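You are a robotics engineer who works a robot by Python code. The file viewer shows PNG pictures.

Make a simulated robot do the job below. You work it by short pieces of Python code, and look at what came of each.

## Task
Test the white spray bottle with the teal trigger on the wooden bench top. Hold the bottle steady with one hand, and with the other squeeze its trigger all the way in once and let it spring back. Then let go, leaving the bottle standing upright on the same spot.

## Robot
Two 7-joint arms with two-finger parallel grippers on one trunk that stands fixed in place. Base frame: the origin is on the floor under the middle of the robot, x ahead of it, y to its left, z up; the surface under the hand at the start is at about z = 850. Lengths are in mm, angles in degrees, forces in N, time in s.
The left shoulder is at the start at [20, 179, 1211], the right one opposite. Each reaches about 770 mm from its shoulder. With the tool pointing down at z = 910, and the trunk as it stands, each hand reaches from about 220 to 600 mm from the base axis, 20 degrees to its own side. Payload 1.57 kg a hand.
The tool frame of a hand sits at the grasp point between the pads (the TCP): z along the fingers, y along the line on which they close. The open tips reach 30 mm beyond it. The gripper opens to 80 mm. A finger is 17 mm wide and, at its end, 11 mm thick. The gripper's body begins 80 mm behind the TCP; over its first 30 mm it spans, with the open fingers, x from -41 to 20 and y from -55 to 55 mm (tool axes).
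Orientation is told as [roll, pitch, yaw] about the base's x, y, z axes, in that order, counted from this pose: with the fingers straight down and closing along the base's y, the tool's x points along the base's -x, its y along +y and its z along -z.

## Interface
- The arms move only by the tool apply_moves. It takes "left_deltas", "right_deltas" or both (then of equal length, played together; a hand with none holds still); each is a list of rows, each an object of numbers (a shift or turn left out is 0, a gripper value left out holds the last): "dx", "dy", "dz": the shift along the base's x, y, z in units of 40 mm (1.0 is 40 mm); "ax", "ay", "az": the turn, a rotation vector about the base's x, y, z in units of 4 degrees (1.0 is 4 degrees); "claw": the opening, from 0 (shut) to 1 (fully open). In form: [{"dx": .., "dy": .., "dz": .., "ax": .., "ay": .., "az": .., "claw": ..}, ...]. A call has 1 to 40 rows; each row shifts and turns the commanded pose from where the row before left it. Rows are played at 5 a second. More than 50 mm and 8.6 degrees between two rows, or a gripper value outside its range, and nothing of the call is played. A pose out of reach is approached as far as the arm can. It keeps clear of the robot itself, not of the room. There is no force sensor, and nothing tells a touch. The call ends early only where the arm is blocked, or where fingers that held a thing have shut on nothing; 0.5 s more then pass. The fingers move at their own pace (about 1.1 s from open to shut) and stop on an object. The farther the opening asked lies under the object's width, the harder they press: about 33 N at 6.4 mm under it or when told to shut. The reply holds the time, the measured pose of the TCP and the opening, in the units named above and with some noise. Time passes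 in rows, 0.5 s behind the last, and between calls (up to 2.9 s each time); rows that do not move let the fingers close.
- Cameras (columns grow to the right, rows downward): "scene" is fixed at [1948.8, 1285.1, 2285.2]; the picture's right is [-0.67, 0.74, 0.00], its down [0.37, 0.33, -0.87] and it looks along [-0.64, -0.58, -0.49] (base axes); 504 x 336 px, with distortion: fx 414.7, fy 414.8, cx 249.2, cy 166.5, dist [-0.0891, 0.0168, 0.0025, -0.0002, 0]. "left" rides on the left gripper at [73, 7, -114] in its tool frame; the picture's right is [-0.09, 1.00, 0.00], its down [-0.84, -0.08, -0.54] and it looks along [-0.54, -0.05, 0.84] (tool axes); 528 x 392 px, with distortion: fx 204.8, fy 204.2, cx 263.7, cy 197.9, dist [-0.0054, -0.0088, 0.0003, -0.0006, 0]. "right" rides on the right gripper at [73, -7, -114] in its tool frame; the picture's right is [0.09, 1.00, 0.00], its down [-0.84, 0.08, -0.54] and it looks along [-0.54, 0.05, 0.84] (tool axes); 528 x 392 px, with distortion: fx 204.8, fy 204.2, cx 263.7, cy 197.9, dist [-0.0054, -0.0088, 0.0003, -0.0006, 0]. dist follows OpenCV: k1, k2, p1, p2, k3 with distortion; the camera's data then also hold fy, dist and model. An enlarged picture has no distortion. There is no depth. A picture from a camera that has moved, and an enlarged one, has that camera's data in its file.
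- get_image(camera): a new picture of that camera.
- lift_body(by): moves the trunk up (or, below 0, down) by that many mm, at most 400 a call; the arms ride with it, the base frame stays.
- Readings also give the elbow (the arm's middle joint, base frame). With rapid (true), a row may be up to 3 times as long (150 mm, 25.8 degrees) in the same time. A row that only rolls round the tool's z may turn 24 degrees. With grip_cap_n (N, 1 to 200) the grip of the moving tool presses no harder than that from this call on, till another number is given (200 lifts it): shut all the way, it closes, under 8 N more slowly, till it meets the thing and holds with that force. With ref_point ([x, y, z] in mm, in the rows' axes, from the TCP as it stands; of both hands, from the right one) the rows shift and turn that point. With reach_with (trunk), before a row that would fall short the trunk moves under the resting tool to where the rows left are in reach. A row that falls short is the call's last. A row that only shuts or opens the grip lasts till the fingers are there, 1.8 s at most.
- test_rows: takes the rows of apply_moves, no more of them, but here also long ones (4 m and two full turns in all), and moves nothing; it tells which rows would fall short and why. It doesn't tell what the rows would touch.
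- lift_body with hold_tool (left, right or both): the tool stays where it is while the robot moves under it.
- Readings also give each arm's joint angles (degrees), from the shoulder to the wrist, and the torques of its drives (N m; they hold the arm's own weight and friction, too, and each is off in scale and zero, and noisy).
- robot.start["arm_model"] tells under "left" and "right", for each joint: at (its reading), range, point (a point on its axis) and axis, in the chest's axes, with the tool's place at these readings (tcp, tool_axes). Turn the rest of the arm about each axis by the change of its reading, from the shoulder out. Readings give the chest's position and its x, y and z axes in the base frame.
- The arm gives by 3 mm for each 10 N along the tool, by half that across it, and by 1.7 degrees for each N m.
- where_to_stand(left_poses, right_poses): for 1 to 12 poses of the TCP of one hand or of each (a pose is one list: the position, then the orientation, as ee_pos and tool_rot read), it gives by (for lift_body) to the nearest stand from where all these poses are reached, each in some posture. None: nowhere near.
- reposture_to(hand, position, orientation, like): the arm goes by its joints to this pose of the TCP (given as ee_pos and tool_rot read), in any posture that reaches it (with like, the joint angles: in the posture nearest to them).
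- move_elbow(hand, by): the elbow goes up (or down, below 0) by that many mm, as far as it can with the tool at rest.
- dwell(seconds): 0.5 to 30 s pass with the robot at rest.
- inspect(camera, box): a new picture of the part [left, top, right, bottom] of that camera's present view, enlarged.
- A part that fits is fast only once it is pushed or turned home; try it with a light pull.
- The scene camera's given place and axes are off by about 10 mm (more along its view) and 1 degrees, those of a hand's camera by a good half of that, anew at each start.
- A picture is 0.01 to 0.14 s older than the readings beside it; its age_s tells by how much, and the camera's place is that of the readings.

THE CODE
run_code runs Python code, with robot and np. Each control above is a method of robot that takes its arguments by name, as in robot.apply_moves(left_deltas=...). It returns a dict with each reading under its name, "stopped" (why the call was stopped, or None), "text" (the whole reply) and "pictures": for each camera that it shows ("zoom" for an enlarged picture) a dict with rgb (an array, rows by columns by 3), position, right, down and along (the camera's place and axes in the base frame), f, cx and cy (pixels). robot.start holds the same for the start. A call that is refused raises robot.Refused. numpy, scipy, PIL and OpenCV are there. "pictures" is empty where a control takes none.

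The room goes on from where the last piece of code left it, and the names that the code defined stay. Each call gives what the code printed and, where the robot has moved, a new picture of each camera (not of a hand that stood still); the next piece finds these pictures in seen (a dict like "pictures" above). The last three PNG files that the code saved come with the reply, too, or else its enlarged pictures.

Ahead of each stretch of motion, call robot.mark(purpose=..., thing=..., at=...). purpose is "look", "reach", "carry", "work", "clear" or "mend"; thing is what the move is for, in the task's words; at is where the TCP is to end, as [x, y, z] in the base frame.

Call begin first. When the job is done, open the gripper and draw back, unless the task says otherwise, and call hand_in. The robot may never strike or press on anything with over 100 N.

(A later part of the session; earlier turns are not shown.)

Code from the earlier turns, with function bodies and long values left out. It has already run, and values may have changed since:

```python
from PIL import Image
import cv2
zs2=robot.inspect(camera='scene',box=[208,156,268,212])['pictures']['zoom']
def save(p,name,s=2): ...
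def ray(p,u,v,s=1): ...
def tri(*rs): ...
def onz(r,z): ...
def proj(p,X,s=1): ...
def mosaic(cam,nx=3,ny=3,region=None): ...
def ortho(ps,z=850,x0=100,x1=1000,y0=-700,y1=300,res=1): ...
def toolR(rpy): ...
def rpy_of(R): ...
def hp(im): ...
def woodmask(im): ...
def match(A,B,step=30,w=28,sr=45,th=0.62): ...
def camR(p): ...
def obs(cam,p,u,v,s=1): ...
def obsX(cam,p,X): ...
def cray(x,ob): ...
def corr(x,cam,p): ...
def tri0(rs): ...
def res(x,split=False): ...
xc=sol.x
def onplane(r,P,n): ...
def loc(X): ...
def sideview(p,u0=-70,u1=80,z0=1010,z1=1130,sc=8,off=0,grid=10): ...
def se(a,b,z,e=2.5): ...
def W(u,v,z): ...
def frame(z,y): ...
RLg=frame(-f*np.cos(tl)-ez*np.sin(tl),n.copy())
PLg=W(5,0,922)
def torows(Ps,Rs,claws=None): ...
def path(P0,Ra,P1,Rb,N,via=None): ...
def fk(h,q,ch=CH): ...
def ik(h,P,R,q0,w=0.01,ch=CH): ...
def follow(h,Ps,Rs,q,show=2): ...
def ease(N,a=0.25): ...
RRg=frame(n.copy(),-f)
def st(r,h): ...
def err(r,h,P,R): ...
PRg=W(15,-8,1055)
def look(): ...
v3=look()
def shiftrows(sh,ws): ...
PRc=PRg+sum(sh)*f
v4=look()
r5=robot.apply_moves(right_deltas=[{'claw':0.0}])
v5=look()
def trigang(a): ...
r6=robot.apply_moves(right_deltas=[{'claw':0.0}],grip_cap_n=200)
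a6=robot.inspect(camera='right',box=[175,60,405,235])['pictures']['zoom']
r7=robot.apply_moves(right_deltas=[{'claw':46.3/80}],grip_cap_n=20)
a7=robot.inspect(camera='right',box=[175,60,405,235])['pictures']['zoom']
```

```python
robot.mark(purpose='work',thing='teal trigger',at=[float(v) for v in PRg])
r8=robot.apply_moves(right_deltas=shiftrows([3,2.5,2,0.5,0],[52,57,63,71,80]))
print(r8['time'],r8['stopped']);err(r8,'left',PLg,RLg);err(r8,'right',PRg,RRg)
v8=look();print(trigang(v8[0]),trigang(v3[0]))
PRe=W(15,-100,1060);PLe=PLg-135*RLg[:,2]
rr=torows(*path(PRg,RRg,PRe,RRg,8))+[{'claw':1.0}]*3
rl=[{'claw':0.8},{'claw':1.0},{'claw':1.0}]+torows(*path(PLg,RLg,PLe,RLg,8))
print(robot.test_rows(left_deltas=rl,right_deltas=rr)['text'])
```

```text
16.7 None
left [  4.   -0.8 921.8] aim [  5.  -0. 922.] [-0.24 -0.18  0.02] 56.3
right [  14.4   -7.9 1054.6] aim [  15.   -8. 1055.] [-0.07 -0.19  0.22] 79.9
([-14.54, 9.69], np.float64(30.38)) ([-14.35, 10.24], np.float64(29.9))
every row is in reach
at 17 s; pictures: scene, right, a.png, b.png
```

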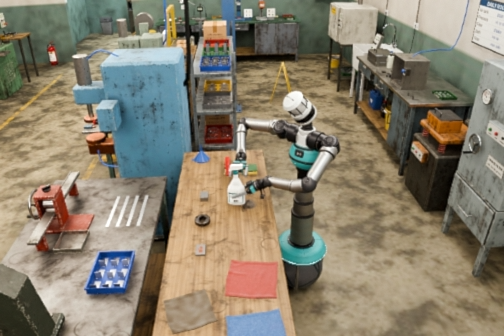

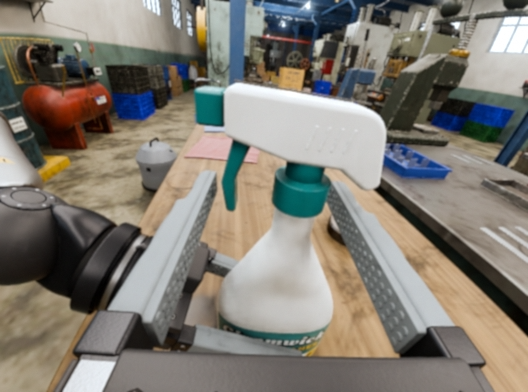

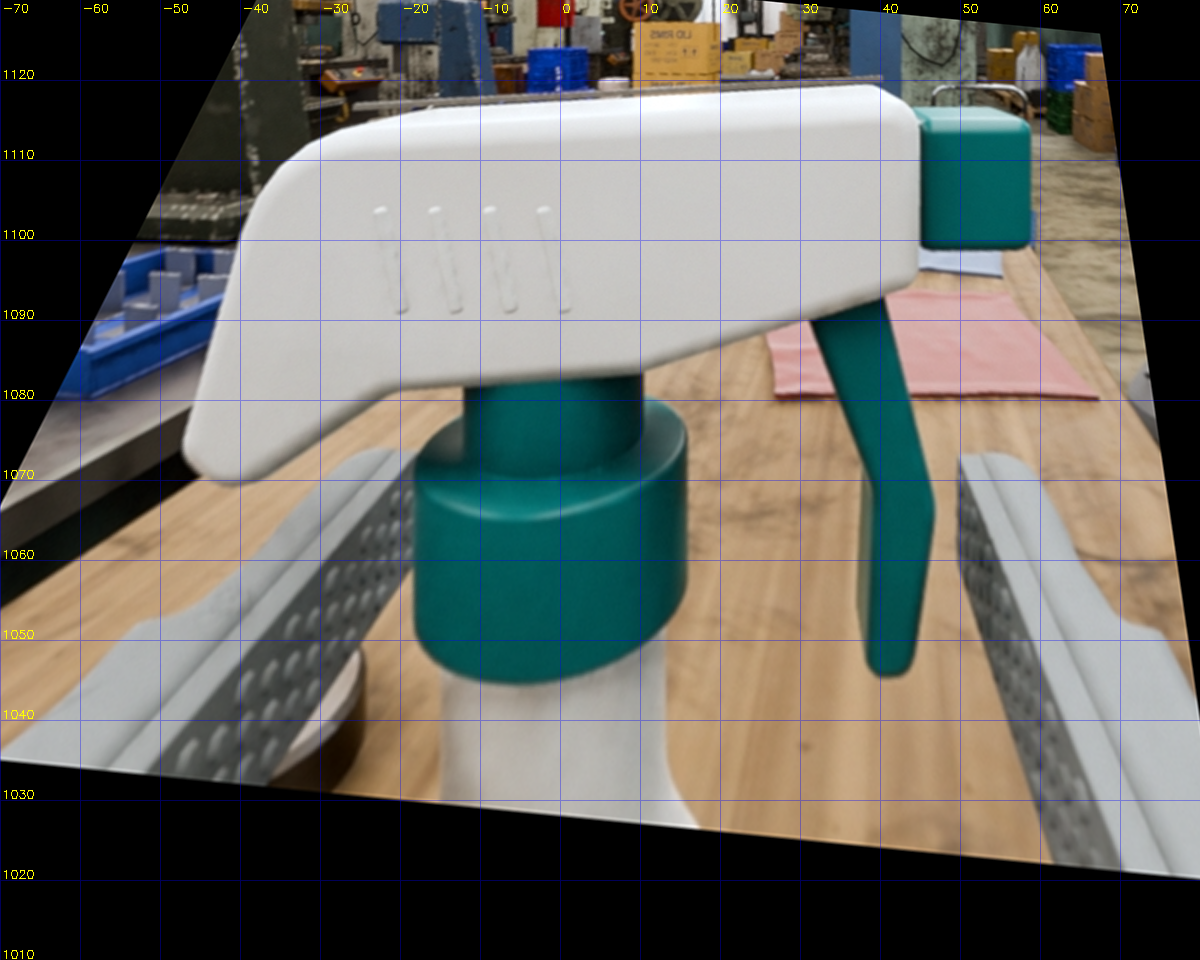

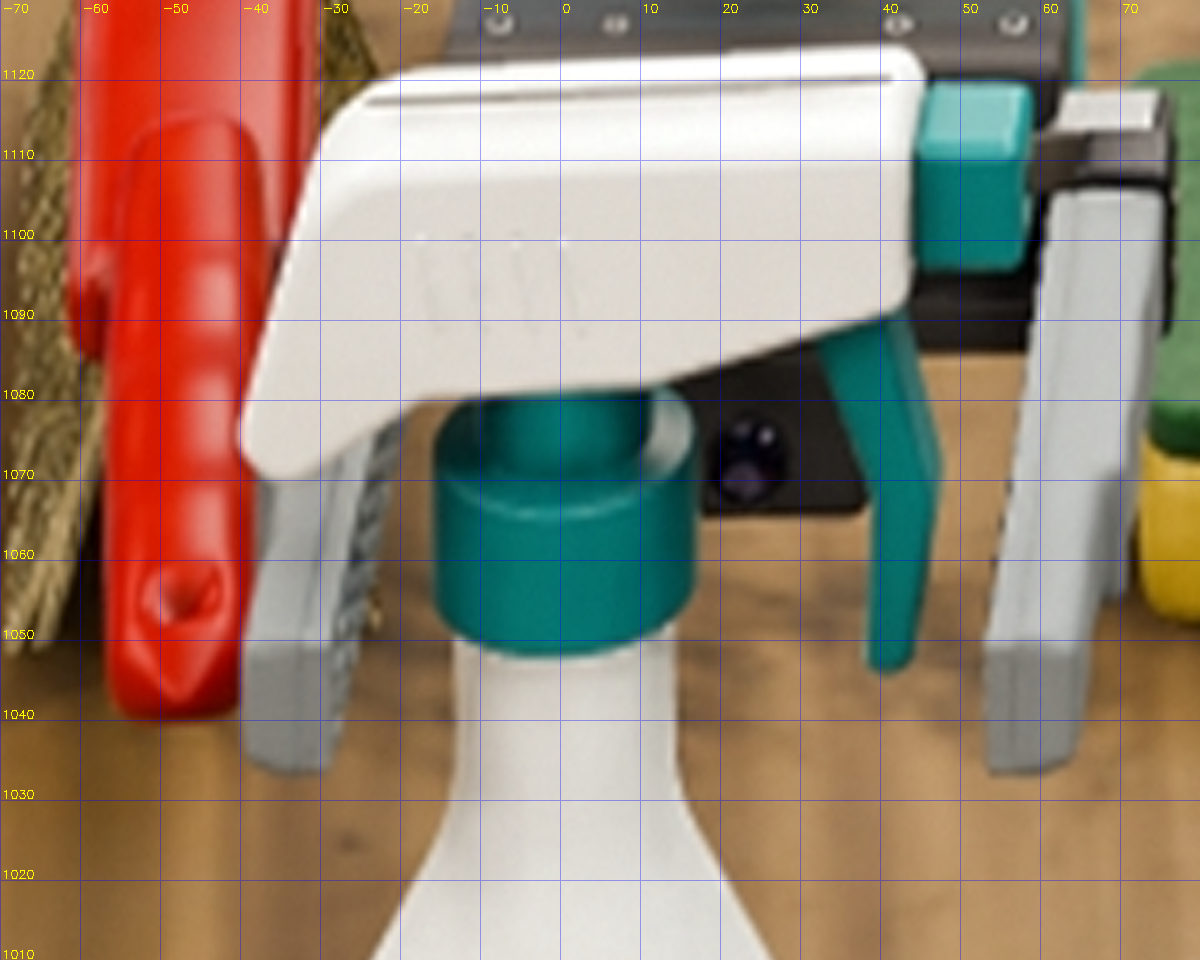

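```python
PRe=W(15,-130,1058);PLe=PLg-160*RLg[:,2]
rr=torows(*path(PRg,RRg,PRe,RRg,9))+[{'claw':1.0}]*5
rl=[{'claw':0.0},{'claw':0.8},{'claw':1.0},{'claw':1.0},{'claw':1.0}]+torows(*path(PLg,RLg,PLe,RLg,9))
tt=robot.test_rows(left_deltas=rl,right_deltas=rr)['text'];print(tt)
if 'every row is in reach' in tt:
    robot.mark(purpose='clear',thing='white spray bottle',at=[float(v) for v in PLe])
    r9=robot.apply_moves(left_deltas=rl,right_deltas=rr)
    print(r9['time'],r9['stopped']);err(r9,'left',PLe,RLg);err(r9,'right',PRe,RRg)
    e=robot.inspect(camera='scene',box=[208,156,268,212])['pictures']['zoom']
    save(e,'a.png')
    Image.fromarray(cv2.resize(cv2.addWeighted(e['rgb'],.5,zs2['rgb'],.5,0),None,fx=2,fy=2,interpolation=cv2.INTER_CUBIC)).save('b.png')
```

```text
every row is in reach
19.9 None
left [148.2  -2.  990.3] aim [150.   -0.  989.6] [-0.24 -0.18  0.12] 79.7
right [  15.1 -130.3 1058.7] aim [  15. -130. 1058.] [-0.11 -0.28  0.12] 79.9
at 20 s; pictures: scene, right, left, a.png, b.png
```

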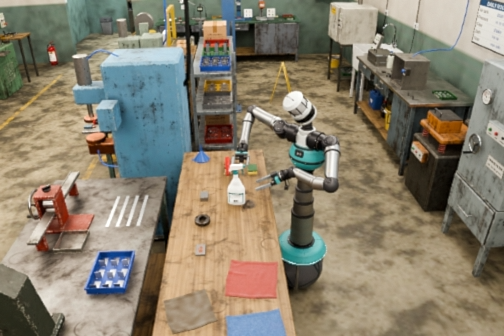

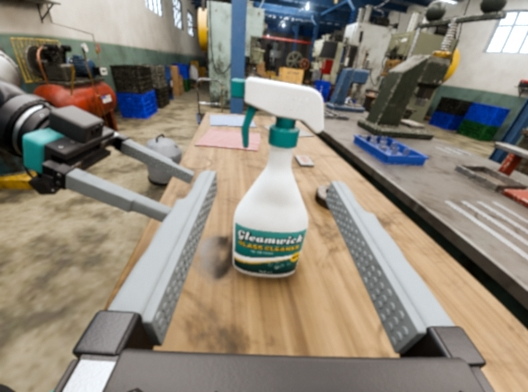

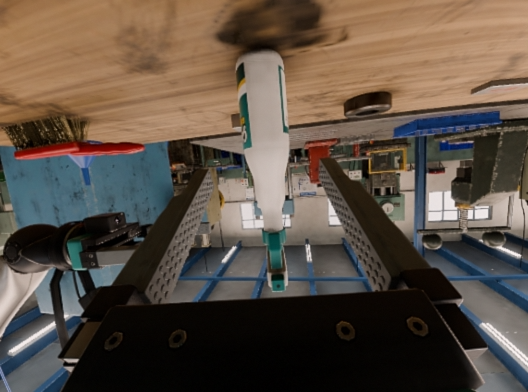

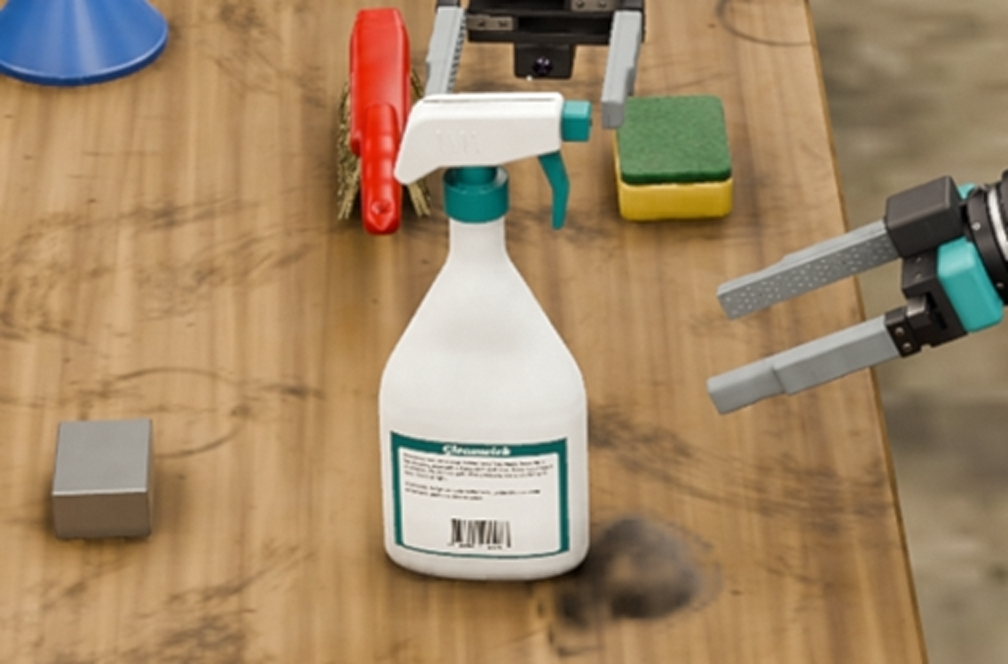

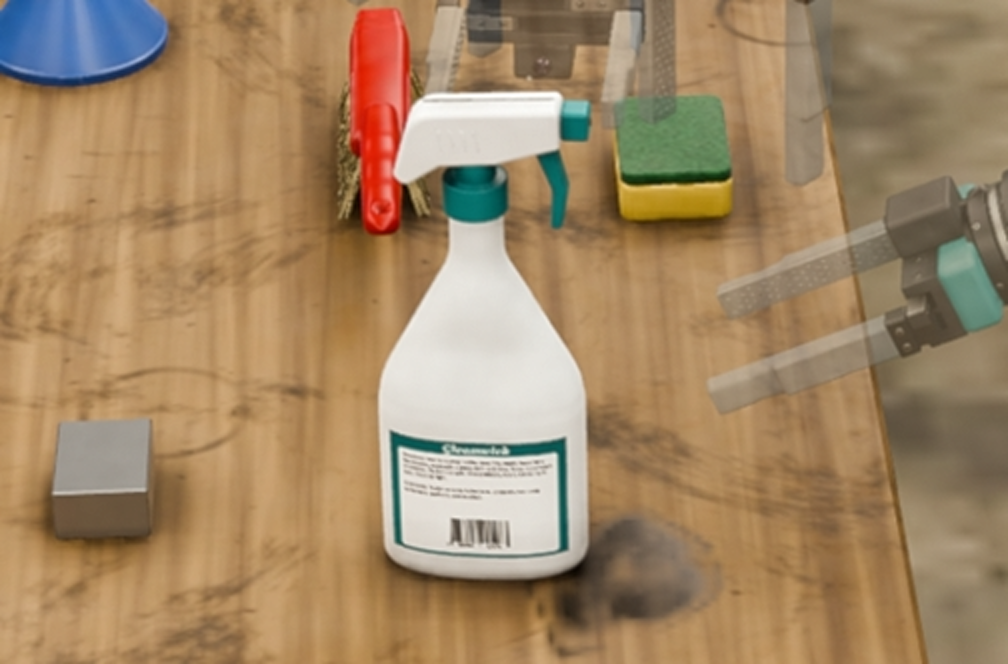

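Request:
hand_in()

```text
Handed in.
```

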